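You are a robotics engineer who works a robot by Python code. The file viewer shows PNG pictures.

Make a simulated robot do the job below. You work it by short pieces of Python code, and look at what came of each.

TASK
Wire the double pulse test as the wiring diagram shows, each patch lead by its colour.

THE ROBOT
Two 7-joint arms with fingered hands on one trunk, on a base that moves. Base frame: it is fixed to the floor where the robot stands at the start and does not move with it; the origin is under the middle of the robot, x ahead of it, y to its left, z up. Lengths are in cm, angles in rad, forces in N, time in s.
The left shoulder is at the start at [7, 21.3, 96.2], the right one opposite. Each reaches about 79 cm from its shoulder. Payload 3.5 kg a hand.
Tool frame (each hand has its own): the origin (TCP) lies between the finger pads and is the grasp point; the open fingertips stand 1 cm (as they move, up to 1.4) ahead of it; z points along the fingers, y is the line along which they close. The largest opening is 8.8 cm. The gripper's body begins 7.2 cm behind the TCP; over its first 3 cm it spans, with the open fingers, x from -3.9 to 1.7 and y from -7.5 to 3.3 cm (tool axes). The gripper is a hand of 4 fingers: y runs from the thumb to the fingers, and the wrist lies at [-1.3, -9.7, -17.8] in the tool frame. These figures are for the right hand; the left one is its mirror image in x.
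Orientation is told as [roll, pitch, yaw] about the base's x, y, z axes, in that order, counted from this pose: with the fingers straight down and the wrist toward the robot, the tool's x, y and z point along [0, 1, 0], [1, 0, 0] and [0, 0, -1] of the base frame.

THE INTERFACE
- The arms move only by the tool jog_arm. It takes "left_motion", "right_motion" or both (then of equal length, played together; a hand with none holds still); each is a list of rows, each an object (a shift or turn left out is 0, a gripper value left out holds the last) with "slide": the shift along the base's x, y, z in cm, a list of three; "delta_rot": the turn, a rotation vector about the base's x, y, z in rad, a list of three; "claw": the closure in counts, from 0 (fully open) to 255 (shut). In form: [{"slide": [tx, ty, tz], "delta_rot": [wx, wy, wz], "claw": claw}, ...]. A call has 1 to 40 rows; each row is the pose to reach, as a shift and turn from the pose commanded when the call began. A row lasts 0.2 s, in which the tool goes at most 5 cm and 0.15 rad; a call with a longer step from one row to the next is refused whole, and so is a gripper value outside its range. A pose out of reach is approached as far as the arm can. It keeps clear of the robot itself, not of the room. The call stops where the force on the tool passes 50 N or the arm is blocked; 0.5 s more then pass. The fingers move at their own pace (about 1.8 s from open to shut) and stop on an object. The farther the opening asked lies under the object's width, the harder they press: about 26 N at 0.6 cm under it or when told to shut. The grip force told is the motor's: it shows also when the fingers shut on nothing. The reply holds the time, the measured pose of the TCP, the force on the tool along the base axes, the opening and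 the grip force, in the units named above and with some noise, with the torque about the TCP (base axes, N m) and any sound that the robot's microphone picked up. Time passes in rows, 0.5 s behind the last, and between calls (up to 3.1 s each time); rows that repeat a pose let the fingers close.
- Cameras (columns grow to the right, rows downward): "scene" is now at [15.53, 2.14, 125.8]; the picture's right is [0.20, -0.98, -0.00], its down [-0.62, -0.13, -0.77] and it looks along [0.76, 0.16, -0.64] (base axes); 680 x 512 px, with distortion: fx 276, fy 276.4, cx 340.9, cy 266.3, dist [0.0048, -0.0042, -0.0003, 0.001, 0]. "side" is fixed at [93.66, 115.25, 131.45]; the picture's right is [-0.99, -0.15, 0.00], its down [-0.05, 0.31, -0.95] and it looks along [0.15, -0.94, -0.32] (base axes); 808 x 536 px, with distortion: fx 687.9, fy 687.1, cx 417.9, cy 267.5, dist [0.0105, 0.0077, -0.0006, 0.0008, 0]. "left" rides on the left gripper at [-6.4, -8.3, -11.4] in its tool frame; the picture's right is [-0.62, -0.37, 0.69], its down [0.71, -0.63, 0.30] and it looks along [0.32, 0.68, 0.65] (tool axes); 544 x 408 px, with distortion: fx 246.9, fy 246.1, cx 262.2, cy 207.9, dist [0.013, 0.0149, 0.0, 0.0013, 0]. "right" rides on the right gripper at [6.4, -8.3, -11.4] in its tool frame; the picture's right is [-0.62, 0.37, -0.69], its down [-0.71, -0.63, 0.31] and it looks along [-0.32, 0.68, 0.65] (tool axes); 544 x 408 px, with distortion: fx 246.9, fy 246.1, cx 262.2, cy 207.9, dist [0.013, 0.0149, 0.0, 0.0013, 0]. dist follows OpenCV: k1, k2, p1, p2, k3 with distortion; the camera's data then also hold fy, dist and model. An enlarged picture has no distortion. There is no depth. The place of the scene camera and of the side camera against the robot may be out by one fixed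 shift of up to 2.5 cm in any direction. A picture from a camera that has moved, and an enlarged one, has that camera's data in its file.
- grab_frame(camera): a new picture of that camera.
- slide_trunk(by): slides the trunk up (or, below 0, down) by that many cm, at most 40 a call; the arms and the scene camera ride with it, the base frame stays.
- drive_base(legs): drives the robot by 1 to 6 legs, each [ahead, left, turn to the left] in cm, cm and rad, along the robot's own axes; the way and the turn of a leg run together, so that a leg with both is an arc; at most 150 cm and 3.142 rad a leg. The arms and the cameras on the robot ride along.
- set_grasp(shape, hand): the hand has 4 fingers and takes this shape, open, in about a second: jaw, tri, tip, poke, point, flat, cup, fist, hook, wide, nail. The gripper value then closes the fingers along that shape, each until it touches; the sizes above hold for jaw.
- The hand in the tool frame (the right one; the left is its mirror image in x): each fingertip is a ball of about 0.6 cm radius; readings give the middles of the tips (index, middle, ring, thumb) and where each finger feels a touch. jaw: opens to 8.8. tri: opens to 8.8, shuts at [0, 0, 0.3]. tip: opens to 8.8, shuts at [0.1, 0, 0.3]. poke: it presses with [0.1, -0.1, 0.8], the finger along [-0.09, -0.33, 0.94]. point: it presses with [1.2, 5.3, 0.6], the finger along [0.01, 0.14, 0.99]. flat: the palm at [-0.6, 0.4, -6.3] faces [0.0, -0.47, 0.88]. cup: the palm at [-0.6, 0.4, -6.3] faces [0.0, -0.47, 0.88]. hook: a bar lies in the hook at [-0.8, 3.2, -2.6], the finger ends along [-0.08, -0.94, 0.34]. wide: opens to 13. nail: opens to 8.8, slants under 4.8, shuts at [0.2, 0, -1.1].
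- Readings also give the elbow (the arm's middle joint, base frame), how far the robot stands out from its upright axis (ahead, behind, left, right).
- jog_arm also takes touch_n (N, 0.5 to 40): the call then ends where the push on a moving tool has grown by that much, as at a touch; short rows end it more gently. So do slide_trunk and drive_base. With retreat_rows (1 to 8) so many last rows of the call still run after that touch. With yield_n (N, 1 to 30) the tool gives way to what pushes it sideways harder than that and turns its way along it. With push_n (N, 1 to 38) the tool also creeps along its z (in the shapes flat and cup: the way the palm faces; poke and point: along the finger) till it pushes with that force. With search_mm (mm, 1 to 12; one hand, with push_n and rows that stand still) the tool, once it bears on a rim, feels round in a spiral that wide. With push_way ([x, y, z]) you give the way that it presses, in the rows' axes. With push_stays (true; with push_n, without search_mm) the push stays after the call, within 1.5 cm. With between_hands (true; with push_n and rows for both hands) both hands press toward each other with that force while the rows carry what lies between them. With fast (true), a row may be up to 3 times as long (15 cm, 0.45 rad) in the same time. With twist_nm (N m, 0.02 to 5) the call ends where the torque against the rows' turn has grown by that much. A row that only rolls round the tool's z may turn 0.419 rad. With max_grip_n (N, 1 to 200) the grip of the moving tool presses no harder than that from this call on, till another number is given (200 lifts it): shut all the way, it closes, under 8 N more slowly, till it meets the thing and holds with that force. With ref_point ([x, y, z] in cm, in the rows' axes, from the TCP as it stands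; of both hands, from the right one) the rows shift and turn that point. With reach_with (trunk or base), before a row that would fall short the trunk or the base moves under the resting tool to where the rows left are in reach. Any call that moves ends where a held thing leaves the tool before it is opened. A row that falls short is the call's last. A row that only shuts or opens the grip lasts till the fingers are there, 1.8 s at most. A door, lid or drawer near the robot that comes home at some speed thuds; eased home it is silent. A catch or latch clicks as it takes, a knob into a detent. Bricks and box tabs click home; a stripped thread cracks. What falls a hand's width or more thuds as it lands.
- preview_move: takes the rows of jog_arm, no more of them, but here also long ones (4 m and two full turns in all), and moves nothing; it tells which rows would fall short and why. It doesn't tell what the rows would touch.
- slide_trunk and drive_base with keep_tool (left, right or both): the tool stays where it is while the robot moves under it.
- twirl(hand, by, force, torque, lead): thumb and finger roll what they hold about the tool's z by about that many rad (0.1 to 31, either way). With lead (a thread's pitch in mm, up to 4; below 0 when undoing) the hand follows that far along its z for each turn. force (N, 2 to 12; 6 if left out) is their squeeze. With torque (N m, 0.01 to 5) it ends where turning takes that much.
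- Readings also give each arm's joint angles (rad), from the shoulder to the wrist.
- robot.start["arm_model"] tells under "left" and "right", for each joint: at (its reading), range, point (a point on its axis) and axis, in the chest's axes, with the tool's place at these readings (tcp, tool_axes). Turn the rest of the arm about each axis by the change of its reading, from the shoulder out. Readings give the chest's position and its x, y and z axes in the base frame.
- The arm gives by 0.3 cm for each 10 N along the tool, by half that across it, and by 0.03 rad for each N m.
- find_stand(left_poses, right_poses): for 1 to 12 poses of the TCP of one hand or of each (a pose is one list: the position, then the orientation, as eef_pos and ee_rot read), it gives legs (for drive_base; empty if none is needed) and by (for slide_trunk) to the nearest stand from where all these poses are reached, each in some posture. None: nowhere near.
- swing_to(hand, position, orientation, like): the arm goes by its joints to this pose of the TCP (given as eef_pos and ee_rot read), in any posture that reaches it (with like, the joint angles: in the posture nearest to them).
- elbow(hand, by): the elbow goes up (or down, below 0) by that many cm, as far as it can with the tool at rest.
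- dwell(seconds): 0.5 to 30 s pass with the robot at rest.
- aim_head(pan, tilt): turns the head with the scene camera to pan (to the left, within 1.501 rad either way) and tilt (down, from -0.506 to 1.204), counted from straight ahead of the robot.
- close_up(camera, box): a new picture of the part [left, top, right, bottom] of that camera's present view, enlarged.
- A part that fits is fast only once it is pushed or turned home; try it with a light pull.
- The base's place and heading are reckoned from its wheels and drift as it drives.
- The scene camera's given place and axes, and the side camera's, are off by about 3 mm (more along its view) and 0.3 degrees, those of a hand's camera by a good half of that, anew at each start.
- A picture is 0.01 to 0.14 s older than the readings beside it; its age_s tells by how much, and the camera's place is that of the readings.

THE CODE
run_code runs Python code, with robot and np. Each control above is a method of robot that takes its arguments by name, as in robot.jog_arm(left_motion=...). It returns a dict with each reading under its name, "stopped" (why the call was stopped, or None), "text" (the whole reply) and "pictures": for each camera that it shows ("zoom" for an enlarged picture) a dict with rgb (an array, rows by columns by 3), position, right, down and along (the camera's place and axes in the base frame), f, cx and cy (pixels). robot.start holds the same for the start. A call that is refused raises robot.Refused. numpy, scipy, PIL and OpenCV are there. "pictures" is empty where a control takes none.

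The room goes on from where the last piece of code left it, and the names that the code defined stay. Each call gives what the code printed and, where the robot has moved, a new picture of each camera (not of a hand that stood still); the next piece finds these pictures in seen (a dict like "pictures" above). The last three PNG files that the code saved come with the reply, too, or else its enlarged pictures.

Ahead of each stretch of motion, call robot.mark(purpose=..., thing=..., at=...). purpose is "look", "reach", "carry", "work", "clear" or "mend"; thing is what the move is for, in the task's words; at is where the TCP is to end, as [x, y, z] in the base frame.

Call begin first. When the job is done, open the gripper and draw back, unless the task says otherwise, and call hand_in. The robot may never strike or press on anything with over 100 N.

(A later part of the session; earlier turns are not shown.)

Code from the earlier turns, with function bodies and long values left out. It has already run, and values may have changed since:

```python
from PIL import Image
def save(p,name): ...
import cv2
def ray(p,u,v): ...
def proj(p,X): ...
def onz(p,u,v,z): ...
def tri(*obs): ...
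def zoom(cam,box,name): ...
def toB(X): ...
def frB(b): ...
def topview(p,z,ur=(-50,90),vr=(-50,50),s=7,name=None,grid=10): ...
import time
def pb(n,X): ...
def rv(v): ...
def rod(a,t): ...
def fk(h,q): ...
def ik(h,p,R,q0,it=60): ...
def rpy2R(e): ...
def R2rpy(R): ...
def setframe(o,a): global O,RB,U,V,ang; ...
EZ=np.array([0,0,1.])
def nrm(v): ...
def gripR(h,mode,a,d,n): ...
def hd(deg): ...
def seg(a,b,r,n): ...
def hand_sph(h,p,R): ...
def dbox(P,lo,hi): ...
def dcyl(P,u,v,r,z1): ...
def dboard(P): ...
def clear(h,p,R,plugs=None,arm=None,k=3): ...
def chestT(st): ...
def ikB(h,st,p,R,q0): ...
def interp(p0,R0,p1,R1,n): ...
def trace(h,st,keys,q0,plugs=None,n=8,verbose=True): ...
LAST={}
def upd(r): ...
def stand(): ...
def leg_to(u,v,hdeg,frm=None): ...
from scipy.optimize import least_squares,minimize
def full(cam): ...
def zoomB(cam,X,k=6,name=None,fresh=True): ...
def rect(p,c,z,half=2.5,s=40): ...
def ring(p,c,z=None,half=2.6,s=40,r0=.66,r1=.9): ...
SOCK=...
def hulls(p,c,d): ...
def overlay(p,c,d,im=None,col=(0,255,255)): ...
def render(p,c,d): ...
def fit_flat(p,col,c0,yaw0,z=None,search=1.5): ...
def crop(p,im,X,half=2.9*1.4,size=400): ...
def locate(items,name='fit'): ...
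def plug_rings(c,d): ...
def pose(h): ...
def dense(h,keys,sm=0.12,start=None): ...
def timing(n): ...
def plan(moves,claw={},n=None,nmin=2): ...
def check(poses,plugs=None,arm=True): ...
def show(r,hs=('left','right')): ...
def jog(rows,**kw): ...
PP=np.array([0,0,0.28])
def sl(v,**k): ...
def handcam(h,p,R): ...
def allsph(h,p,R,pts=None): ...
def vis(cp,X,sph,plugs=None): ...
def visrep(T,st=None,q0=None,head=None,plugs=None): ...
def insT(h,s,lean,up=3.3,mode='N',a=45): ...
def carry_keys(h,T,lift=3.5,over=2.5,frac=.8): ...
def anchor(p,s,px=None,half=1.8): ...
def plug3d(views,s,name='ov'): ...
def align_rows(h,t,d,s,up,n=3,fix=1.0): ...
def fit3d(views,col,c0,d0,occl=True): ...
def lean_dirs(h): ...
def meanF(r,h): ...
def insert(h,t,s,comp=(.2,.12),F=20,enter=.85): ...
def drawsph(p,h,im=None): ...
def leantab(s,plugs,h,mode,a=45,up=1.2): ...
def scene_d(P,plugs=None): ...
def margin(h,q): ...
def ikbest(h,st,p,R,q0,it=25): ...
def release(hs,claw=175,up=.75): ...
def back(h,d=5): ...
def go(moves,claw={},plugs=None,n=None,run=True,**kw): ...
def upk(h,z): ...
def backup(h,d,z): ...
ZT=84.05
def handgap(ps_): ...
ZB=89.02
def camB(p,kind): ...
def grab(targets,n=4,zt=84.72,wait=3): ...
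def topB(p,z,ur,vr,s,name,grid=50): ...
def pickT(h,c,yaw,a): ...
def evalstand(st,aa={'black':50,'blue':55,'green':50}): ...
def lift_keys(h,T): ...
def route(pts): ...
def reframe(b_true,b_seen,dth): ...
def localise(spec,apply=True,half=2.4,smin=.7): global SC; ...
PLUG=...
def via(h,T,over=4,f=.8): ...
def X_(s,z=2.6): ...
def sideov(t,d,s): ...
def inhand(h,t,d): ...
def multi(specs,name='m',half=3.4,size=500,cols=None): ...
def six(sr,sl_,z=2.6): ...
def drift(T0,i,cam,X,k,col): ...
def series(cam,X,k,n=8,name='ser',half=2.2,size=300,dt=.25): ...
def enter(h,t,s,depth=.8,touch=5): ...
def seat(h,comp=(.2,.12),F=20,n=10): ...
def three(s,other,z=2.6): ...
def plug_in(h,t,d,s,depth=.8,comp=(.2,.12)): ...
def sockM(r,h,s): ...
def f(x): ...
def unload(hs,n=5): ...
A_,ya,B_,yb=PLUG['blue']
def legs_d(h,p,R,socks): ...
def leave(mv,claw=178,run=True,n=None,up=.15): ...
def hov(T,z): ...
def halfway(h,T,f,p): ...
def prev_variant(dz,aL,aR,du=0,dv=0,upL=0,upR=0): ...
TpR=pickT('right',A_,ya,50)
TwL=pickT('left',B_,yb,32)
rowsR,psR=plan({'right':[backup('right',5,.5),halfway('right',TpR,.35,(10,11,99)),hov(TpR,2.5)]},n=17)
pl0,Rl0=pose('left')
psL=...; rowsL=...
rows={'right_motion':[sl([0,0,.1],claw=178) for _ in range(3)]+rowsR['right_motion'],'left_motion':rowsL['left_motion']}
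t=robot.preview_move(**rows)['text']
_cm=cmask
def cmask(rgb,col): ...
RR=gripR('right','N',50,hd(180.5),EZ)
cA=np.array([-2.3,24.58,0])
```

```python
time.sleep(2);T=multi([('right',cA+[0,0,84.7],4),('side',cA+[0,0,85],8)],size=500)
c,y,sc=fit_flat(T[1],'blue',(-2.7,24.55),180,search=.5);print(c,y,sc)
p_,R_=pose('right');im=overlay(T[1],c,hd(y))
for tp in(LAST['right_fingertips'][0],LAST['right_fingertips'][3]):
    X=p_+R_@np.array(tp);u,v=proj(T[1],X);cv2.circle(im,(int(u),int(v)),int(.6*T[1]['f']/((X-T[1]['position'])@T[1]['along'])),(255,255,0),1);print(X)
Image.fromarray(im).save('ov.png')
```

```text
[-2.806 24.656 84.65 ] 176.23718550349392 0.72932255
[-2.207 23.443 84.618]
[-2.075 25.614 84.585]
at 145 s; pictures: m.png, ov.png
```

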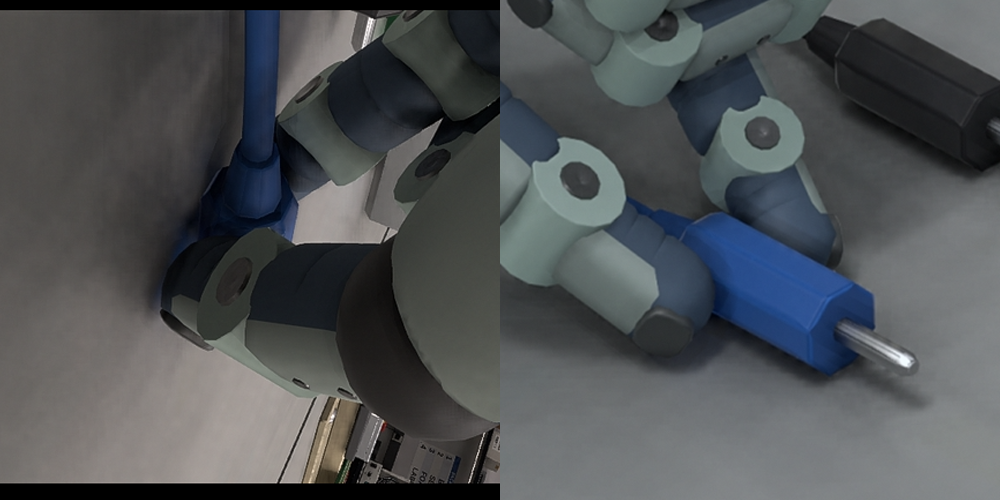

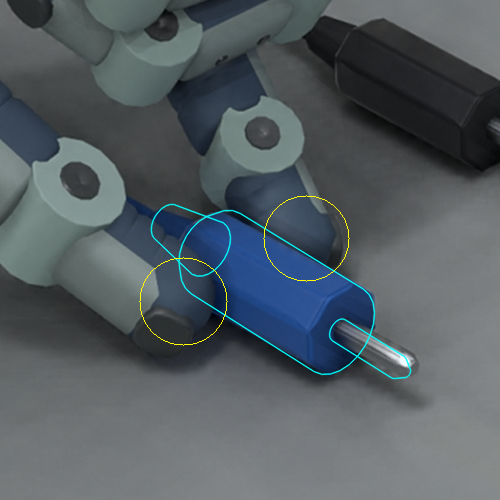

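```python
robot.mark(purpose='mend',thing='blue patch lead',at=list(frB([-2.5,24.6,84.9])))
d_=[-.72,.1,.05]
r=jog({'right_motion':[sl([0,0,.25],claw=185),sl([0,0,.25],claw=185),sl([-.4,.05,.25]),sl([-.72,.1,.15]),sl(d_)]+[sl(d_,claw=255) for _ in range(4)]})
p_,R_=pose('right');print(p_+R_@PP)
T=multi([('right',cA+[0,0,84.7],4),('side',cA+[0,0,85],8)],size=400)
```

```text
stopped: None t 148.6
right [-2.676 24.487 84.95 ] F [ 0.191 -1.464  1.7  ] w 0.77 g 23.4 tips [0.13, 0.95, 0.28] [-0.14, -0.88, 0.25] elbow [  8.  34. 122.] q [1.901, -0.387, 0.513, 2.012, 1.417, 0.264, 0.445]
  > left_mean force: [0.03, 0.2, -0.09]
  > right_mean force: [-0.85, -0.3, 2.47]
  > right_touch: [[0.16, 0.62, 0.47], -, -, [-0.17, -0.62, 0.21]]
  > right joints allow a turn about the tool's z of: [0.0, -2.618]
[-2.891 24.484 84.77 ]
at 149 s; pictures: scene, right, side, m.png
```

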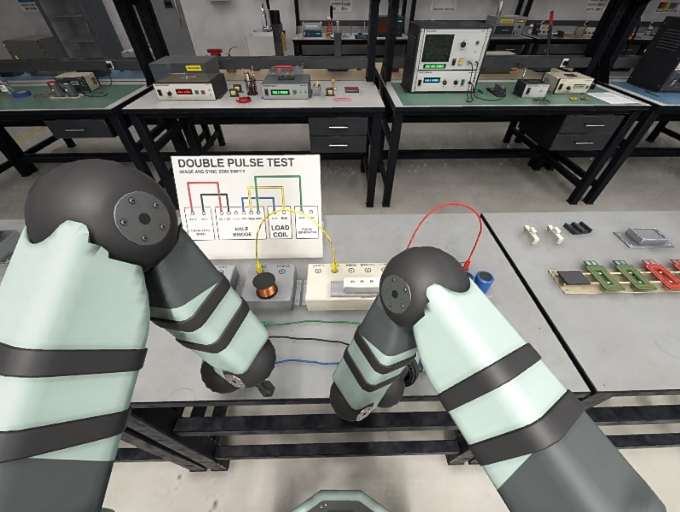

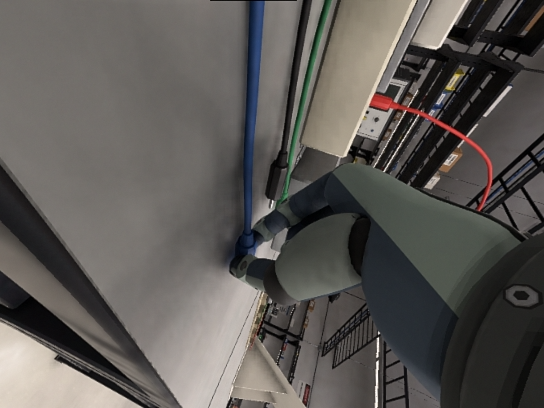

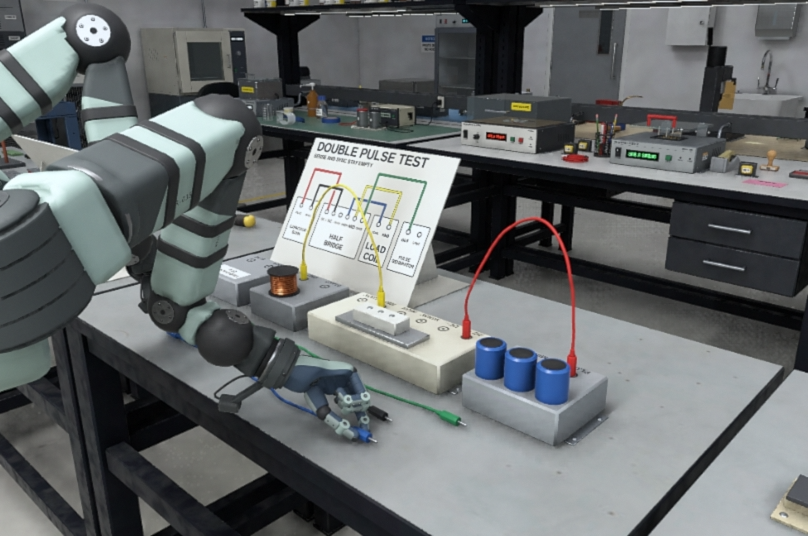

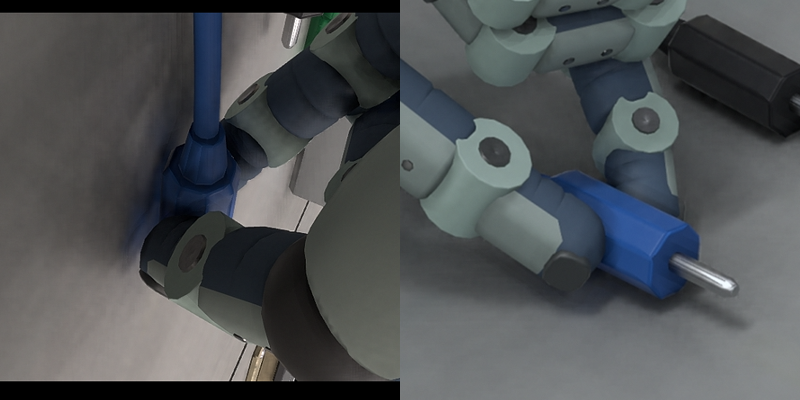

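```python
def tipup(h,deg,up,inw):
    p_,R_=pose(h);s=-1 if h=='right' else 1
    return [(p_+[0,0,up*.5]+np.array([-s*inw*.2,0,0]),rv([0,s*np.radians(deg*.15),0])@R_),(p_+[-s*inw,0,up],rv([0,s*np.radians(deg),0])@R_)]
RL=gripR('left','N',59,hd(0),EZ);gB=np.array([43.65-.3,24.65,84.68])
robot.mark(purpose='reach',thing='blue patch lead, other plug',at=list(frB(gB)))
r=go({'right':tipup('right',30,4,1.0),'left':[(gB-RL@PP+[0,0,3.6],gripR('left','N',40,hd(0),EZ)),(gB-RL@PP+[0,0,2.2],RL)]},n=8)
o=locate([('left','blue',B_,yb,3),('side','blue',B_,yb),('right','blue',B_,yb)])
```

```text
right 8 rows; ik ok [(1.6, 'idx', 'table', 0), (10.9, 'mid', 'hb', 0), (12.2, 'mid', 'module', 0), (12.3, 'mid', 'capbox', 1)] q [2.2  0.12 0.62 2.33 1.08 0.52 0.32] elbow [ -5.  35. 131.]
left 8 rows; ik ok [(2.2, 'cam', 'table', 7), (11.0, 'mid', 'coilbox', 4), (11.9, 'mid', 'pg', 2), (12.4, 'mid', 'coil', 6)] q [ 1.89 -0.38  0.41  2.08  1.45  0.23  0.46] elbow [ 27.  33. 122.]
['every row is in reach']
stopped: None t 151.3
right [-1.531 24.659 88.72 ] F [-0.347 -0.373 -0.2  ] w 0.78 g 11.4 tips [0.13, 0.95, 0.28] [0.14, -1.05, 0.17] elbow [ -5.  35. 131.] q [2.208, 0.087, 0.627, 2.32, 1.08, 0.51, 0.335]
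left [43.026 24.536 87.07 ] F [-0.14   0.023 -0.2  ] w 2.61 g 0.0 tips [-0.03, 1.97, 0.4] [0.04, -1.94, 0.23] elbow [ 27.  33. 122.] q [1.904, -0.377, 0.398, 2.1, 1.443, 0.232, 0.471]
  > right_touch: [[0.05, 0.57, 0.39], -, -, [0.0, -0.53, 0.19]]
  > left joints allow a turn about the tool's z of: [2.618, 0.0]
  > right joints allow a turn about the tool's z of: [0.698, -3.142]
left blue [43.222 24.631 84.65 ] -0.6 0.91
side blue [43.722 24.756 84.65 ] -0.2 0.91
code17:39: RuntimeWarning: invalid value encountered in scalar divide
  c=np.array([x0[0],x0[1],z]);return c,x0[2]*20,-cost(x0)/render(p,c,hd(x0[2]*20)).sum()
right blue [42.25 23.15 84.65] 0.0 nan
at 151 s; pictures: scene, right, left, side, fit.png
```

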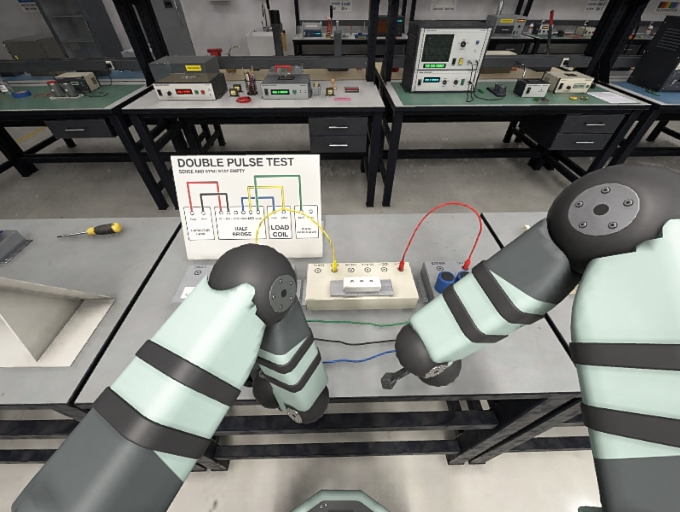

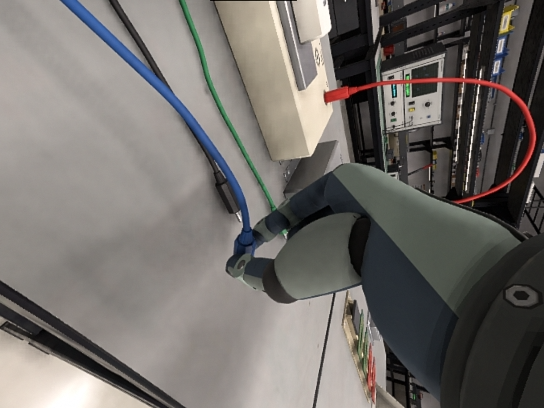

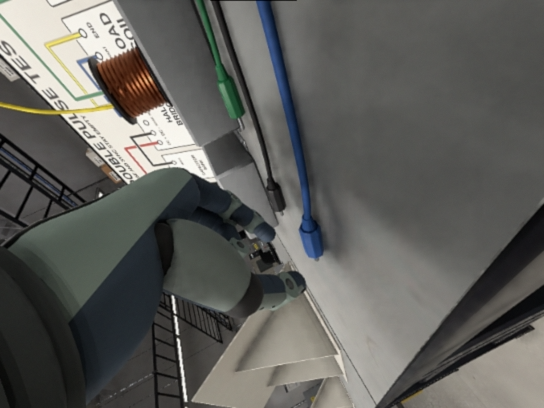

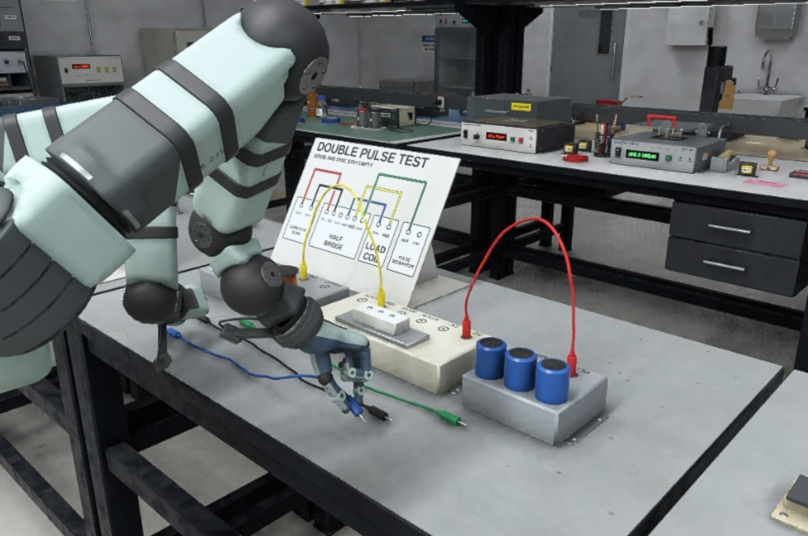

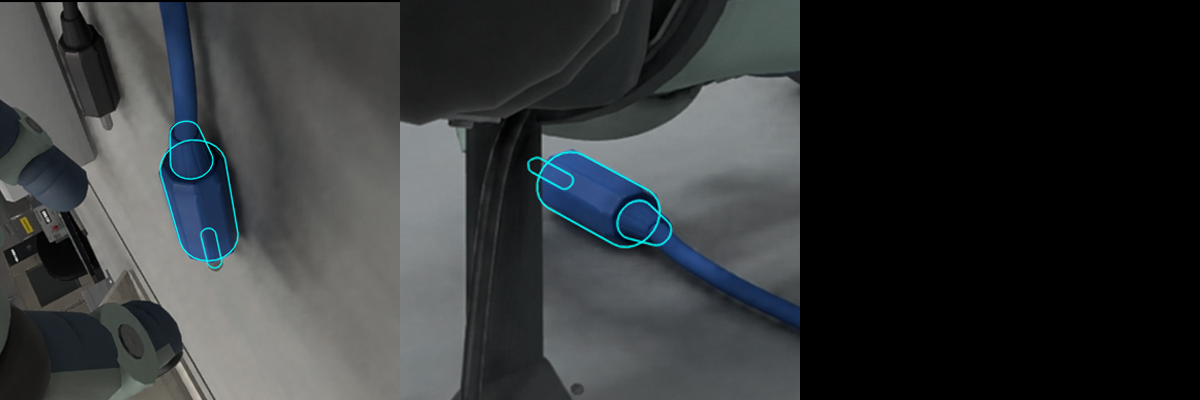

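```python
pL=camB(full('left'),'left');print(onz(pL,384,400,ZT),onz(pL,540,228,ZT),pL['position'])
r=grab({'left':([43.48,24.66,0],RL)},n=4,zt=84.66,wait=4)
T=multi([('left',[43.7,24.65,84.7],4),('side',[43.7,24.65,85],8)],size=400)
```

```text
[62.358 32.325 84.05 ] [33.515 32.082 84.05 ] [29.809 32.9   87.45 ]
left 4 rows; ik ok [(0.3, 'cam', 'table', 3), (10.9, 'mid', 'coilbox', 0), (11.9, 'mid', 'pg', 0), (12.3, 'mid', 'coil', 0)] q [ 1.8  -0.38  0.37  2.01  1.46  0.26  0.46] elbow [ 27.  33. 119.]
stopped: None t 152.9
left [43.246 24.658 84.85 ] F [ 1.208  0.376 -0.4  ] w 2.61 g 0.2 tips [-0.03, 1.97, 0.4] [0.04, -1.94, 0.23] elbow [ 26.  33. 119.] q [1.822, -0.393, 0.351, 2.046, 1.44, 0.253, 0.492]
  > right_touch: [[-0.02, 0.46, 0.31], -, -, [-0.17, -0.61, 0.22]]
  > left joints allow a turn about the tool's z of: [2.793, 0.0]
left corr [-0.006  0.003 -0.046]
stopped: None t 154.6
left [43.229 24.818 84.72 ] F [ 0.143 -0.883  0.6  ] w 0.55 g 25.7 tips [-0.15, 0.88, 0.31] [0.18, -0.92, 0.18] elbow [ 26.  33. 119.] q [1.819, -0.394, 0.351, 2.04, 1.44, 0.253, 0.492]
  > left_mean force: [-0.2, -0.32, 0.38]
  > left_touch: [[-0.12, 0.61, 0.32], -, -, [0.13, -0.56, 0.22]]
  > right_mean force: [0.04, -0.03, -0.33]
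  > right_touch: [[0.09, 0.59, 0.27], -, -, [-0.11, -0.6, 0.18]]
  > left joints allow a turn about the tool's z of: [2.793, 0.0]
left pinch [43.469 24.818 84.576]
at 155 s; pictures: scene, left, side, m.png
```

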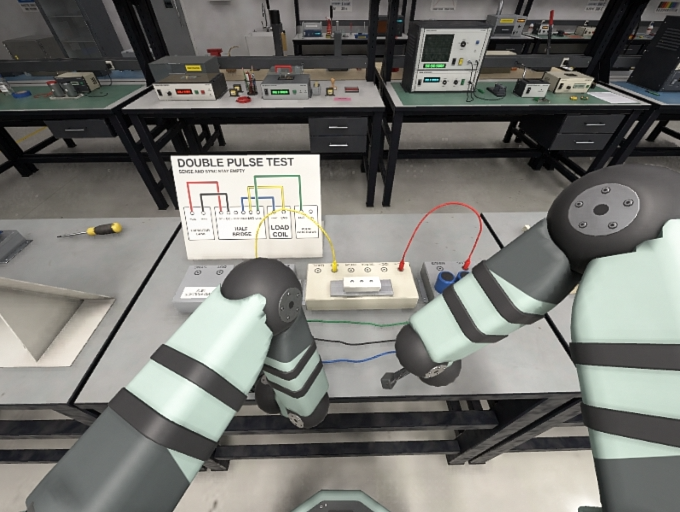

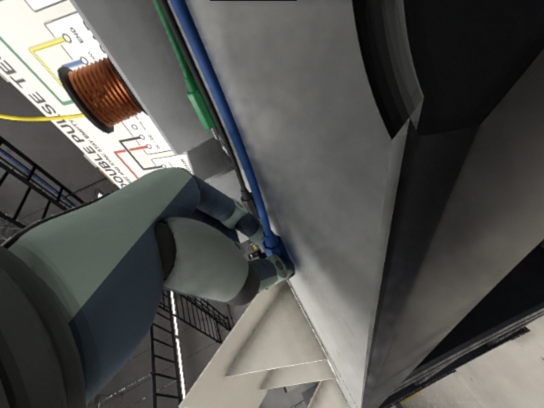

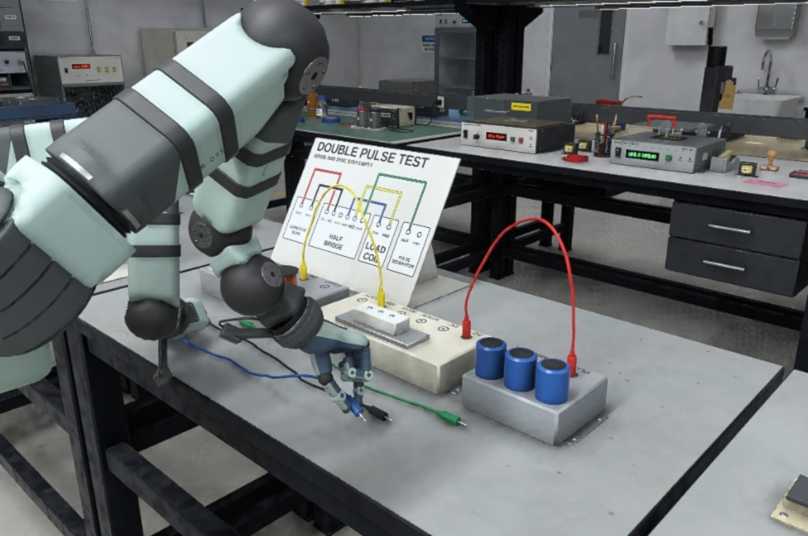

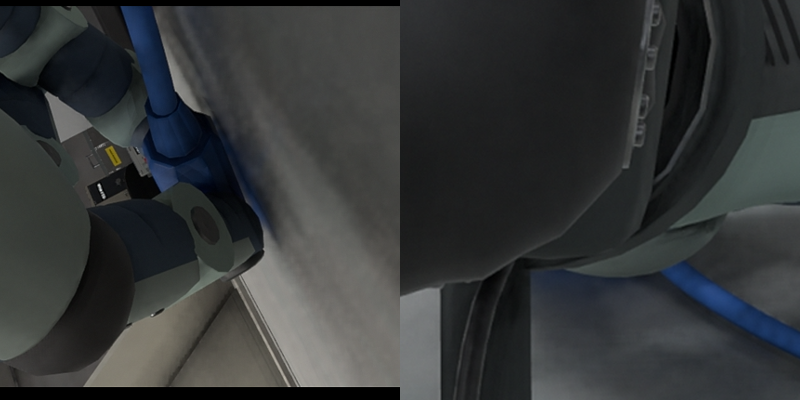

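```python
TRr=insT('right','HIGH',185,4.0,'N',50);TL=insT('left','START',52,4.2,'N',59)
pL0,RL0=pose('left');pR0,RR0=pose('right')
kL=[tipup('left',14,4,1.2)[1],(np.array([38,19,96]),gripR('left','N',59,nrm(hd(8)*.35-EZ),nrm(hd(8)+.35*EZ))),(np.array([33.2,7,98.5]),insT('left','START',40,4,'N',59)[1]),(TL[0]+[0,1,3],TL[1]),TL]
kR=[(np.array([5,19,96]),gripR('right','N',50,nrm(hd(182)*.35-EZ),nrm(hd(182)+.35*EZ))),(np.array([12,7,98]),TRr[1]),(TRr[0]+[0,1,3],TRr[1]),TRr]
rows,ps_=plan({'left':kL,'right':kR},n=22);check(ps_);print(handgap(ps_))
print([round(float(np.linalg.norm(a[0]-b[0])),1) for a,b in zip(ps_['left'],ps_['right'])])
def tipclear(ps_,dt):
    for h in ps_:
        P=np.array([p_+R_@(PP+dt[h]*3.1) for p_,R_ in ps_[h]]);D=scene_d(P);print(h,'pin tip',sorted((round(float(v.min()),1),k) for k,v in D.items())[:3])
tipclear(ps_,{'left':TL[1].T@-EZ,'right':TRr[1].T@-EZ})
t=robot.preview_move(**rows)['text'];print(t[:200])
```

```text
left 22 rows; ik ok [(1.0, 'idx', 'table', 0), (1.6, 'ring', 'plugEND', 21), (1.9, 'ring', 'coil', 21), (4.7, 'idx', 'coilbox', 21)] q [2.   0.22 0.71 1.45 0.84 0.31 0.77] elbow [ 44.  32. 126.]
right 22 rows; ik ok [(3.3, 'thumb', 'module', 21), (4.0, 'ring', 'hb', 21), (4.5, 'idx', 'plugMID', 21), (5.1, 'idx', 'table', 0)] q [ 1.76  0.36  0.87  1.15  0.1  -0.22 -0.28] elbow [-12.  32. 119.]
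[14.7 15.2 16.2 17.4 18.2 18.4 18.8 19.3 20.  20.9 21.8 22.3 21.6 20.4 19.2 18.1 16.9 15.6 14.2 13.3 13.2 13.3]
[44.4, 43.4, 42.2, 41.1, 40.0, 39.0, 37.9, 36.8, 35.7, 34.6, 33.4, 31.9, 30.1, 28.1, 26.1, 24.2, 22.3, 20.9, 20.1, 19.7, 19.6, 19.6]
left pin tip [(1.1, 'coilbox'), (1.1, 'table'), (1.9, 'coil')]
right pin tip [(0.9, 'hb'), (2.2, 'module'), (3.1, 'table')]
every row is in reach
left fingertips at the last pose, as now bent (base frame): [[122.4, -4.4, 93.3], [125.1, -2.3, 97.0], [126.5, -1.6, 96.8], [122.1, -2.6, 93.3]]
right fingertips at the last pose
at 155 s; pictures: scene, side
```

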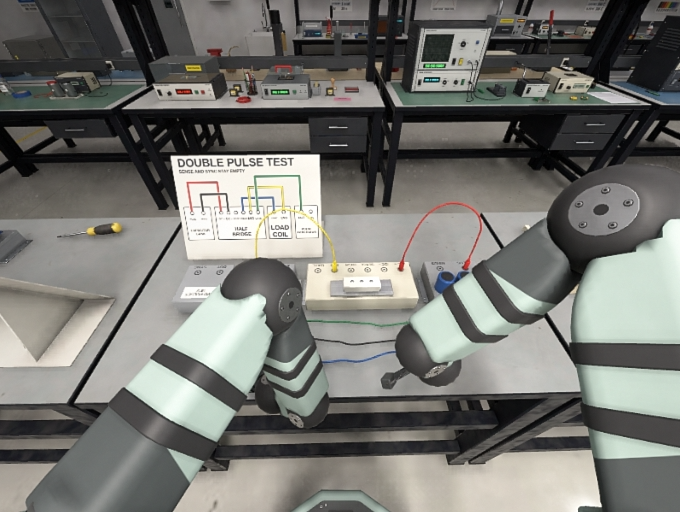

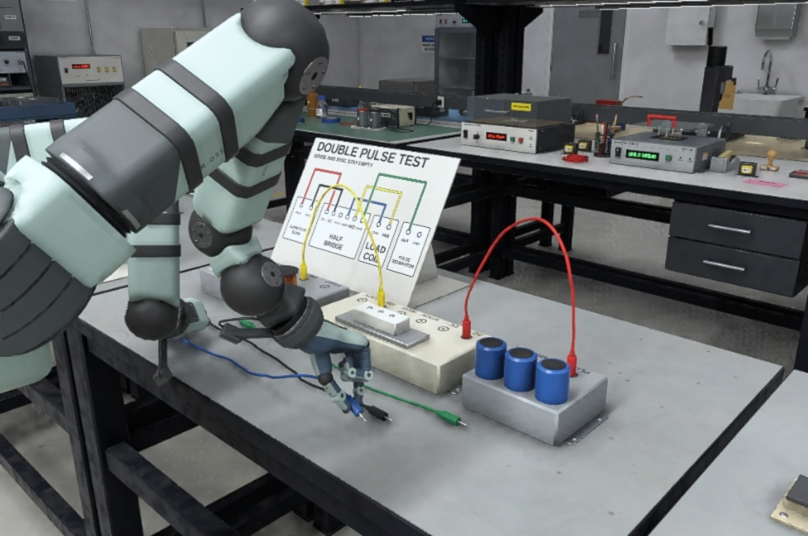

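```python
robot.mark(purpose='carry',thing='blue patch lead to HIGH and START',at=list(frB(TL[0])))
r=jog(rows);time.sleep(3.5)
T=multi([('scene',X_('HIGH',3),8),('side',X_('HIGH',3),9),('right',X_('HIGH',3),3.5),('scene',X_('START',3),8),('right',X_('START',3),4.2),('side',X_('START',3),9)],half=3.6)
```

```text
stopped: None t 159.8
left [33.338 -0.143 93.68 ] F [-0.068 -0.419 -1.   ] w 0.54 g 11.8 tips [-0.12, 0.93, 0.4] [-0.13, -0.91, 0.35] elbow [ 43.  32. 127.] q [2.044, 0.204, 0.634, 1.48, 0.791, 0.298, 0.817]
right [13.634 -0.157 93.14 ] F [0.195 0.756 0.6  ] w 0.87 g 12.0 tips [0.31, 0.92, 0.31] [0.39, -0.95, 0.19] elbow [-12.  32. 119.] q [1.768, 0.344, 0.855, 1.157, 0.089, -0.211, -0.26]
  > left_touch: [[-0.05, 0.6, 0.35], -, -, [-0.15, -0.6, 0.27]]
  > right_touch: [[0.41, 0.6, 0.29], -, -, [0.43, -0.58, 0.21]]
  > left joints allow a turn about the tool's z of: [2.269, -0.873]
  > right joints allow a turn about the tool's z of: [1.047, -0.873]
at 161 s; pictures: scene, right, left, side, m.png
```

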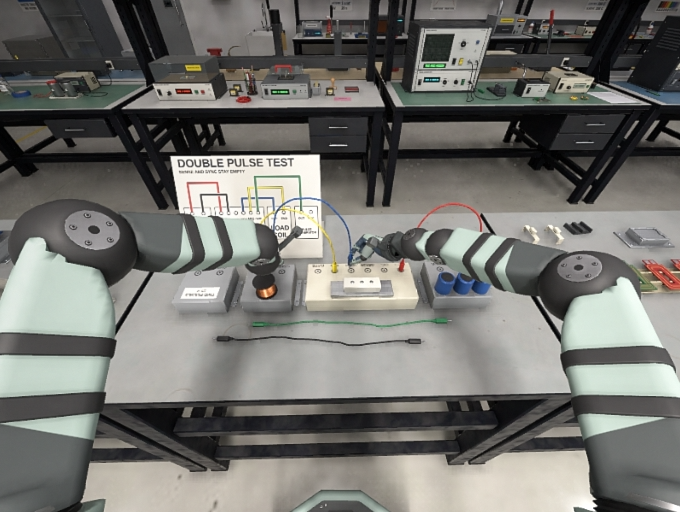

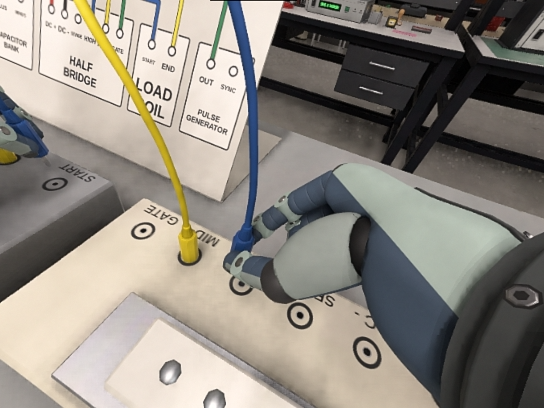

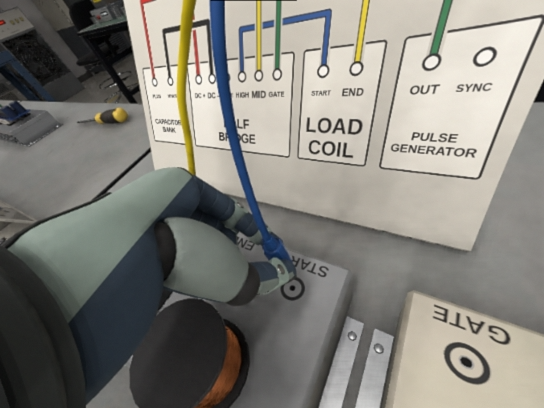

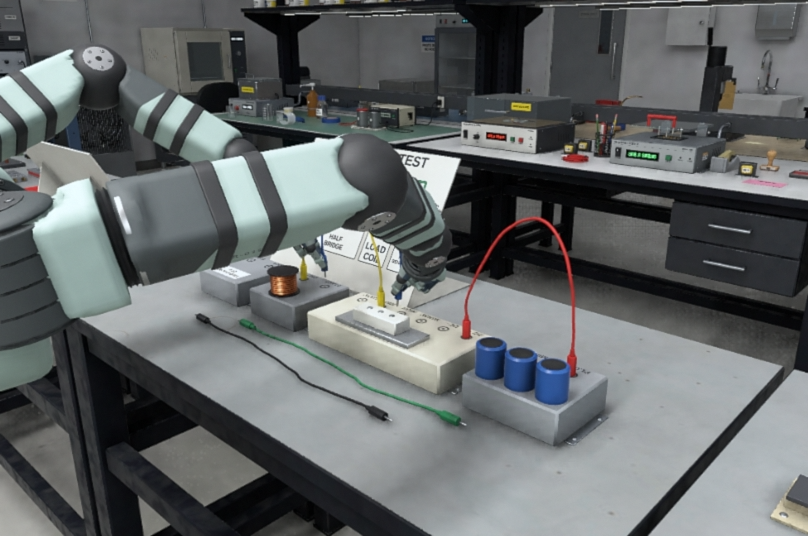

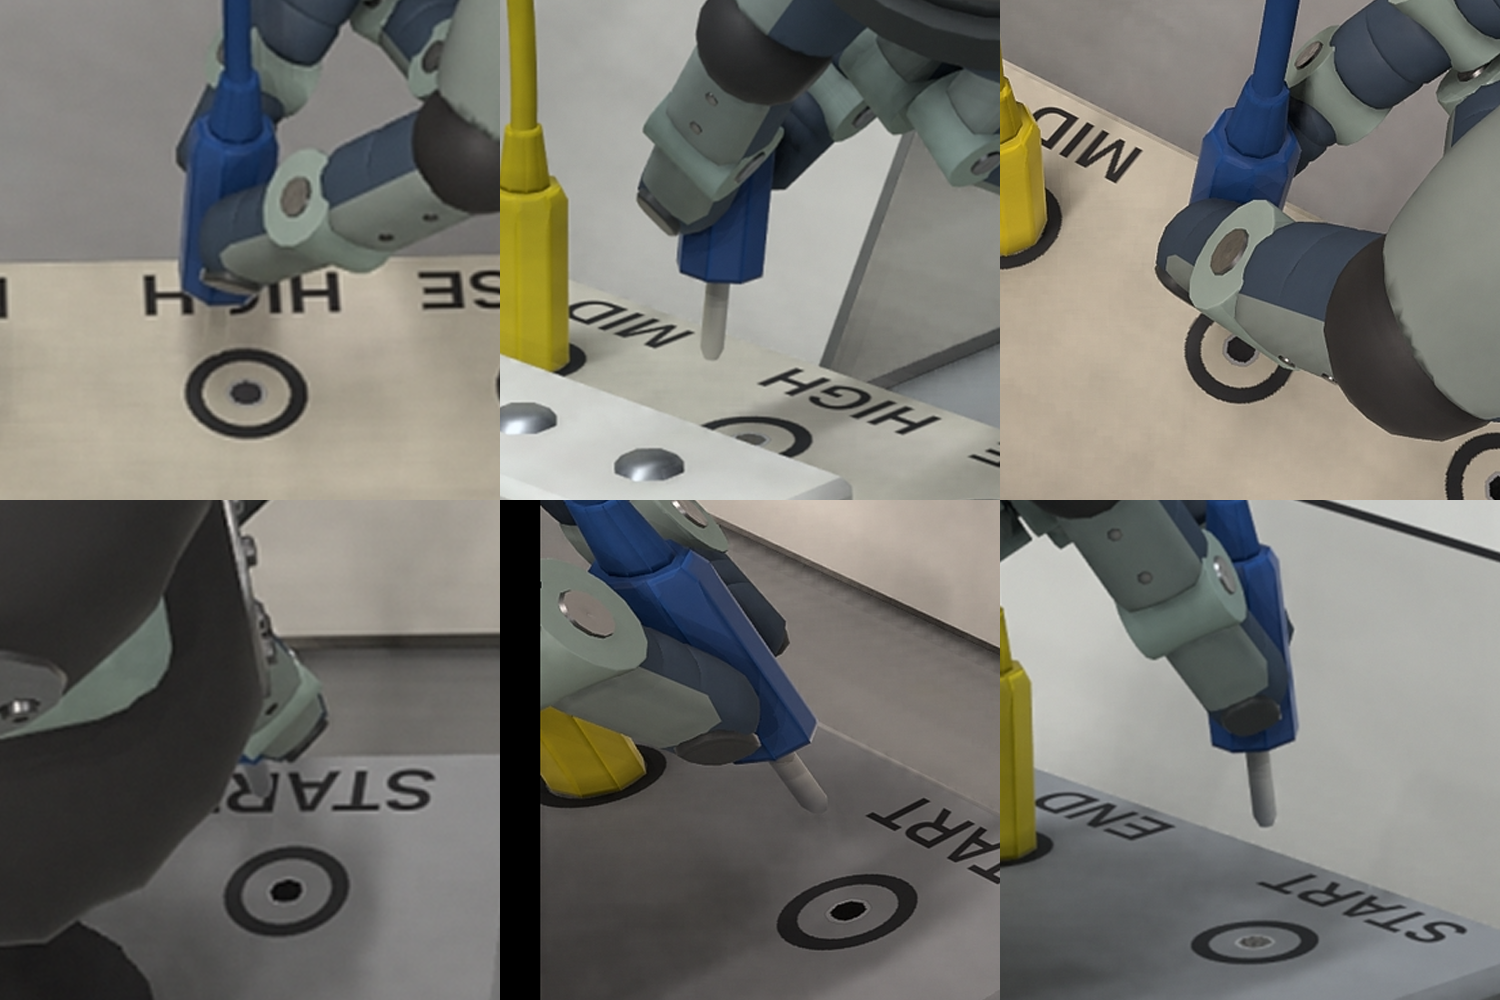

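```python
def plug3d(views,s):
    "views: (anchored picture, tip px, neck-top px, further px on the axis...)"
    X0=np.array([SOCK[s],0,ZB])
    def f(x):
        t,d=x[:3],nrm([x[3],x[4],-1]);e=[]
        for p,tp,nk,*on in views:
            k=((t-p['position'])@p['along'])/p['f'];a,b=proj(p,t-d*.05),proj(p,t-d*5.1)
            if tp is not None:e+=list((a-tp)*k)
            if nk is not None:e+=list((b-nk)*k*.6)
            n=nrm(b-a)
            for q in on: e.append((n[0]*(q[1]-a[1])-n[1]*(q[0]-a[0]))*k*.6)
        return e
    o=least_squares(f,np.r_[X0+[0,0,1],0,0]);t,d=o.x[:3],nrm([o.x[3],o.x[4],-1]);print(s,'tip - hole',t-X0,'dir',d,'res',np.abs(o.fun).max().round(3))
    return t,d,[crop(v[0],overlay(v[0],t-d*2.8,d),t-d*2.0) for v in views]
tR,dR,i1=plug3d([(anchor(T[0],'HIGH',(246,392)),(209,338),(239,82)),(anchor(T[1],'HIGH',(251,439)),(212,358),None,(718,285)[:0] or (218,285)),(anchor(T[2],'HIGH',(240,348)),None,(268,82))],'HIGH')
tL,dL,i2=plug3d([(anchor(T[3],'START',(286,390)),(266,297),None),(anchor(T[4],'START',(347,409)),(322,308),None,(135,50),(103,5)),(anchor(T[5],'START',(255,441)),(265,325),None,(234,50),(229,5))],'START')
inhand('right',tR,dR);inhand('left',tL,dL);Image.fromarray(np.vstack([np.hstack(i1),np.hstack(i2)])).save('ov.png')
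```

```text
hole scene [-0.019 -0.01  -0.   ]
   hole side [ 0.114 -0.103  0.   ]
   hole right [-0.059 -0.051  0.   ]
HIGH tip - hole [0.602 0.127 1.148] dir [ 0.064  0.072 -0.995] res 0.07
   hole scene [-0.045 -0.038  0.   ]
   hole right [-0.034 -0.01   0.   ]
   hole side [ 0.192 -0.086  0.   ]
START tip - hole [ 0.102 -0.409  1.589] dir [-0.017 -0.073 -0.997] res 0.051
right tip in tool [-1.239 -0.212  2.838] dir in tool [-0.585 -0.066  0.809] a 54.0
left tip in tool [1.41  0.134 2.738] dir in tool [0.462 0.029 0.886] a 62.4
at 161 s; pictures: ov.png
```

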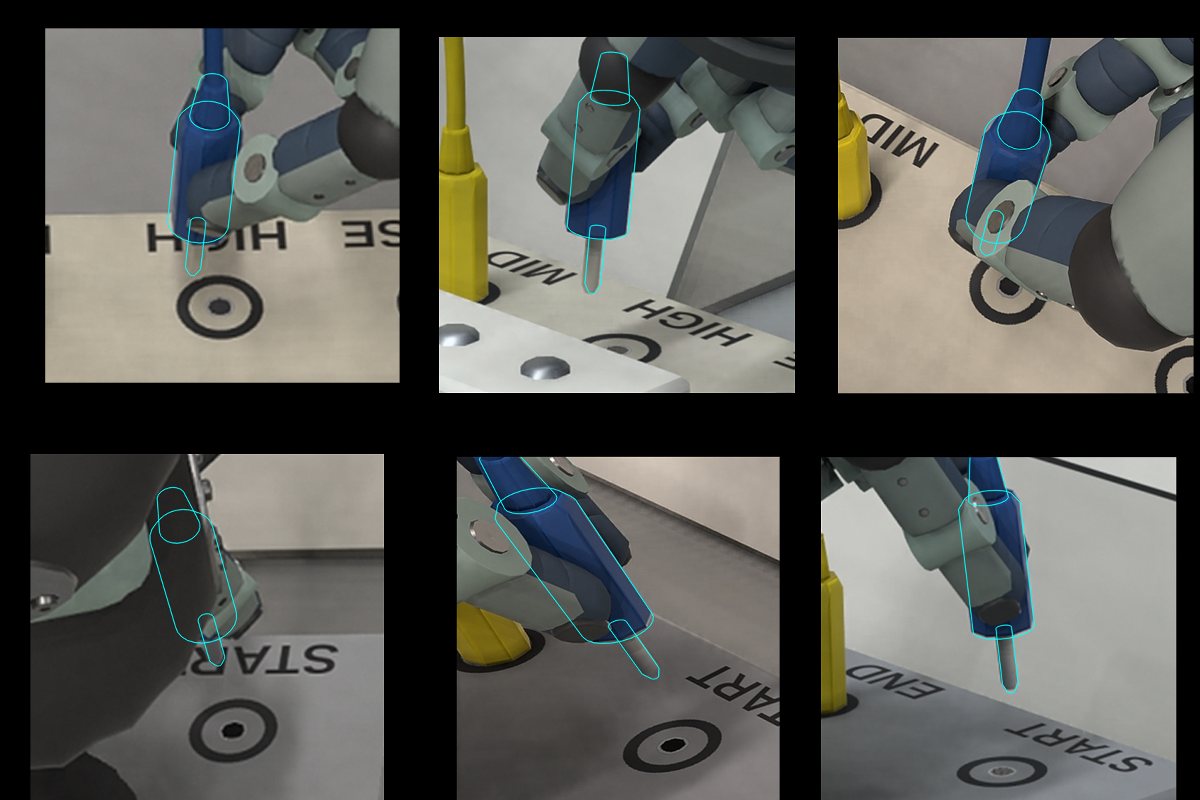

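```python
robot.mark(purpose='carry',thing='blue plugs into HIGH and START',at=list(frB([SOCK['HIGH'],0,ZB+3.2])))
r=jog({'right_motion':align_rows('right',tR,dR,'HIGH',.3,n=5,fix=.75),'left_motion':align_rows('left',tL,dL,'START',.35,n=5,fix=.8)})
time.sleep(3.5)
def sixb(z=2.5): return multi([('scene',X_('HIGH',z),8),('side',X_('HIGH',z),9),('right',X_('HIGH',z),3.5),('left',X_('START',z),3.5),('right',X_('START',z),4.2),('side',X_('START',z),9)],half=3.4)
T=sixb()
```

```text
stopped: None t 162.8
right [13.18   0.046 92.41 ] F [0.068 0.419 0.3  ] w 0.88 g 11.8 tips [0.31, 0.92, 0.31] [0.3, -0.98, 0.18] elbow [-12.  33. 119.] q [1.778, 0.347, 0.829, 1.201, 0.075, -0.136, -0.302]
left [33.056  0.147 92.39 ] F [ 0.419 -0.068  0.3  ] w 0.45 g 12.2 tips [-0.21, 0.88, 0.48] [-0.21, -0.98, 0.25] elbow [ 42.  32. 126.] q [2.019, 0.178, 0.632, 1.433, 0.81, 0.232, 0.794]
  > left_touch: [[-0.25, 0.63, 0.36], -, -, [-0.23, -0.59, 0.3]]
  > right_touch: [[0.41, 0.57, 0.27], -, -, [0.32, -0.58, 0.2]]
  > left joints allow a turn about the tool's z of: [2.269, -0.873]
  > right joints allow a turn about the tool's z of: [1.222, -0.873]
at 165 s; pictures: scene, right, left, side, m.png
```

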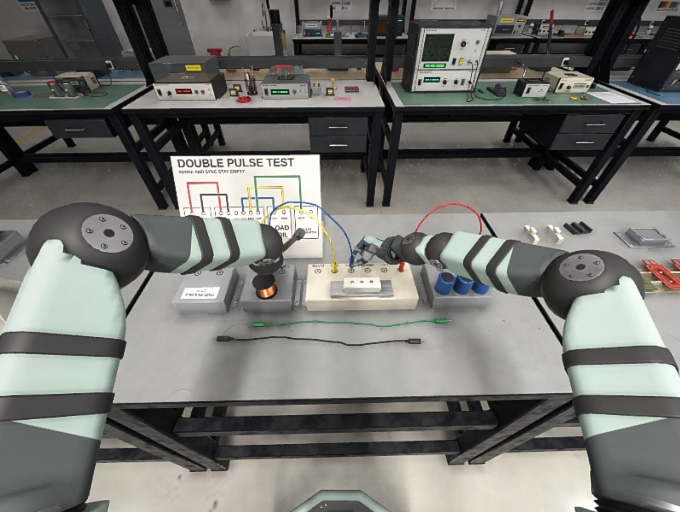

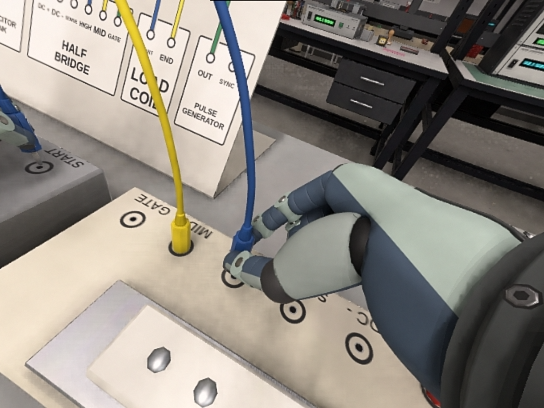

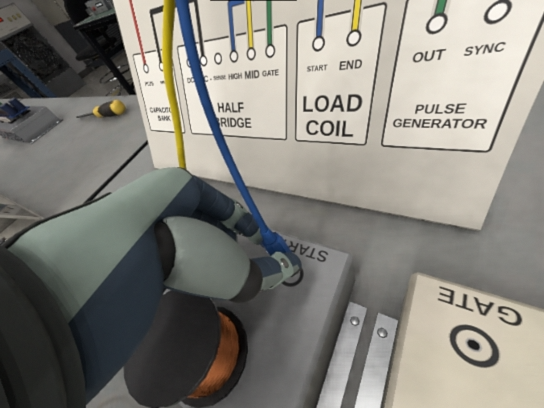

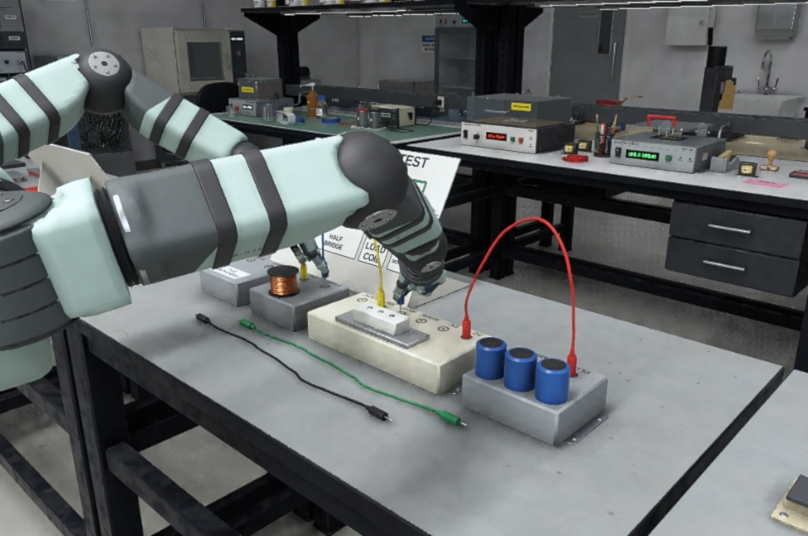

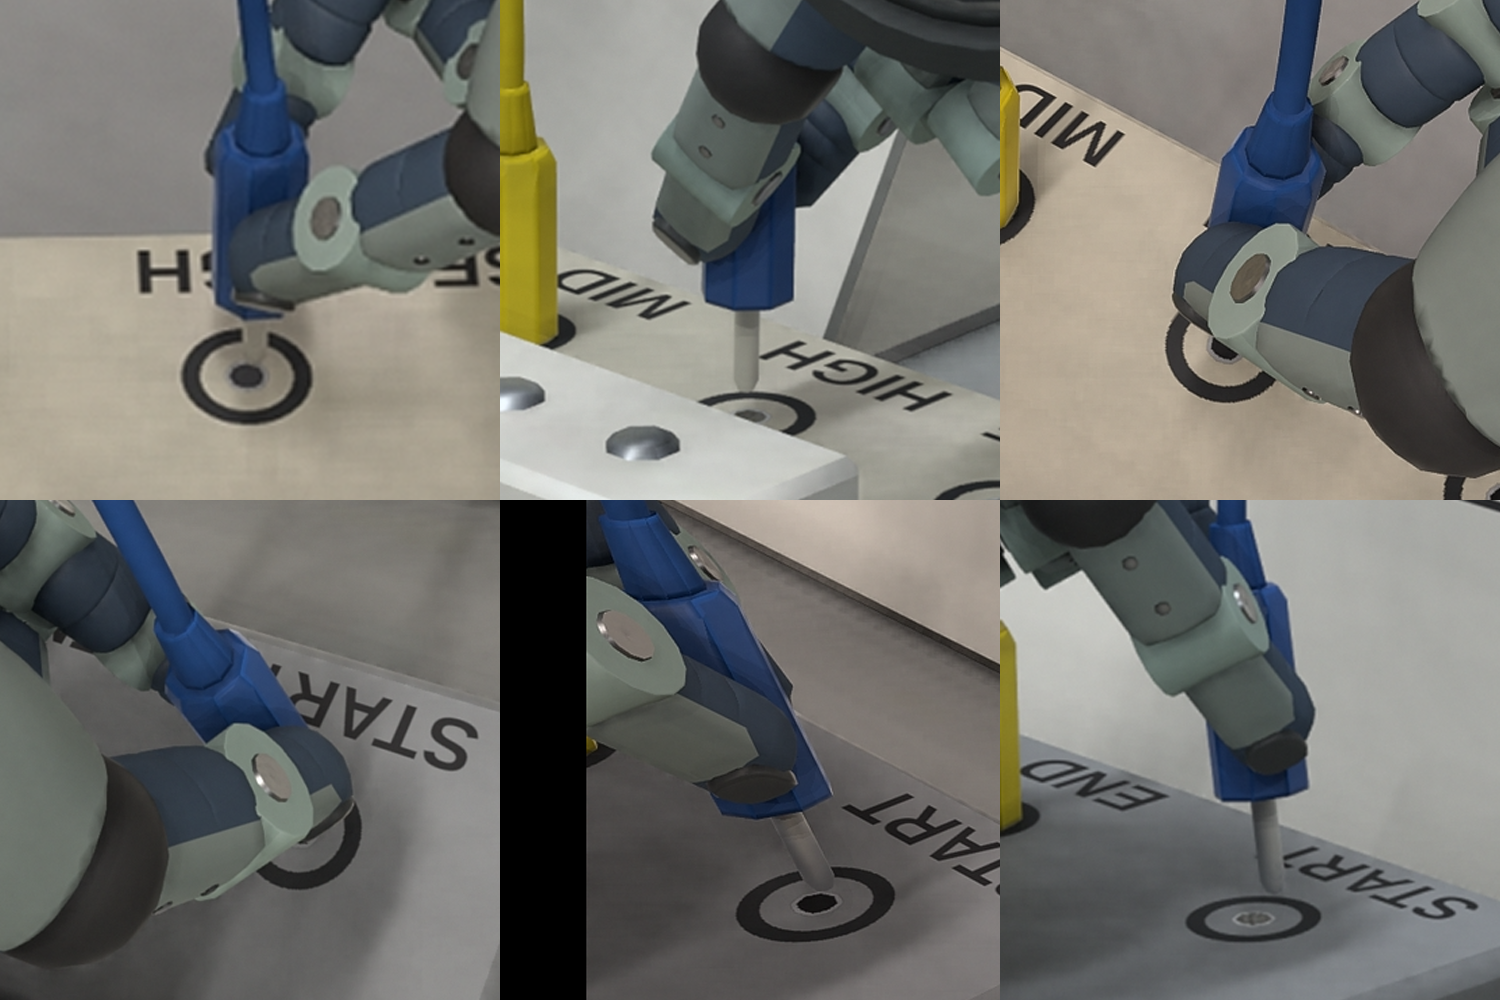

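```python
tR,dR,i1=plug3d([(anchor(T[0],'HIGH',(246,376)),(255,362),(263,91)),(anchor(T[1],'HIGH',(251,416)),(247,390),None,(247,312)),(anchor(T[2],'HIGH',(223,345)),None,(290,103))],'HIGH')
tL,dL,i2=plug3d([(anchor(T[3],'START',(300,329)),None,(177,122)),(anchor(T[4],'START',(316,403)),(324,386),(128,12)),(anchor(T[5],'START',(253,419)),(274,390),(232,23))],'START')
inhand('right',tR,dR);inhand('left',tL,dL);Image.fromarray(np.vstack([np.hstack(i1),np.hstack(i2)])).save('ov.png')
```

```text
hole scene [-0.008  0.01   0.   ]
   hole side [ 0.112 -0.106  0.   ]
   hole right [0.059 0.047 0.   ]
HIGH tip - hole [-0.103  0.183  0.419] dir [-0.001  0.051 -0.999] res 0.035
   hole left [-0.148  0.046  0.   ]
   hole right [0.011 0.111 0.   ]
   hole side [ 0.159 -0.046  0.   ]
START tip - hole [-0.568  0.047  0.549] dir [-0.169  0.045 -0.985] res 0.033
right tip in tool [-1.296 -0.237  2.733] dir in tool [-0.595 -0.101  0.797] a 52.8
left tip in tool [ 1.031 -0.211  2.652] dir in tool [ 0.402 -0.142  0.904] a 64.7
at 165 s; pictures: ov.png
```

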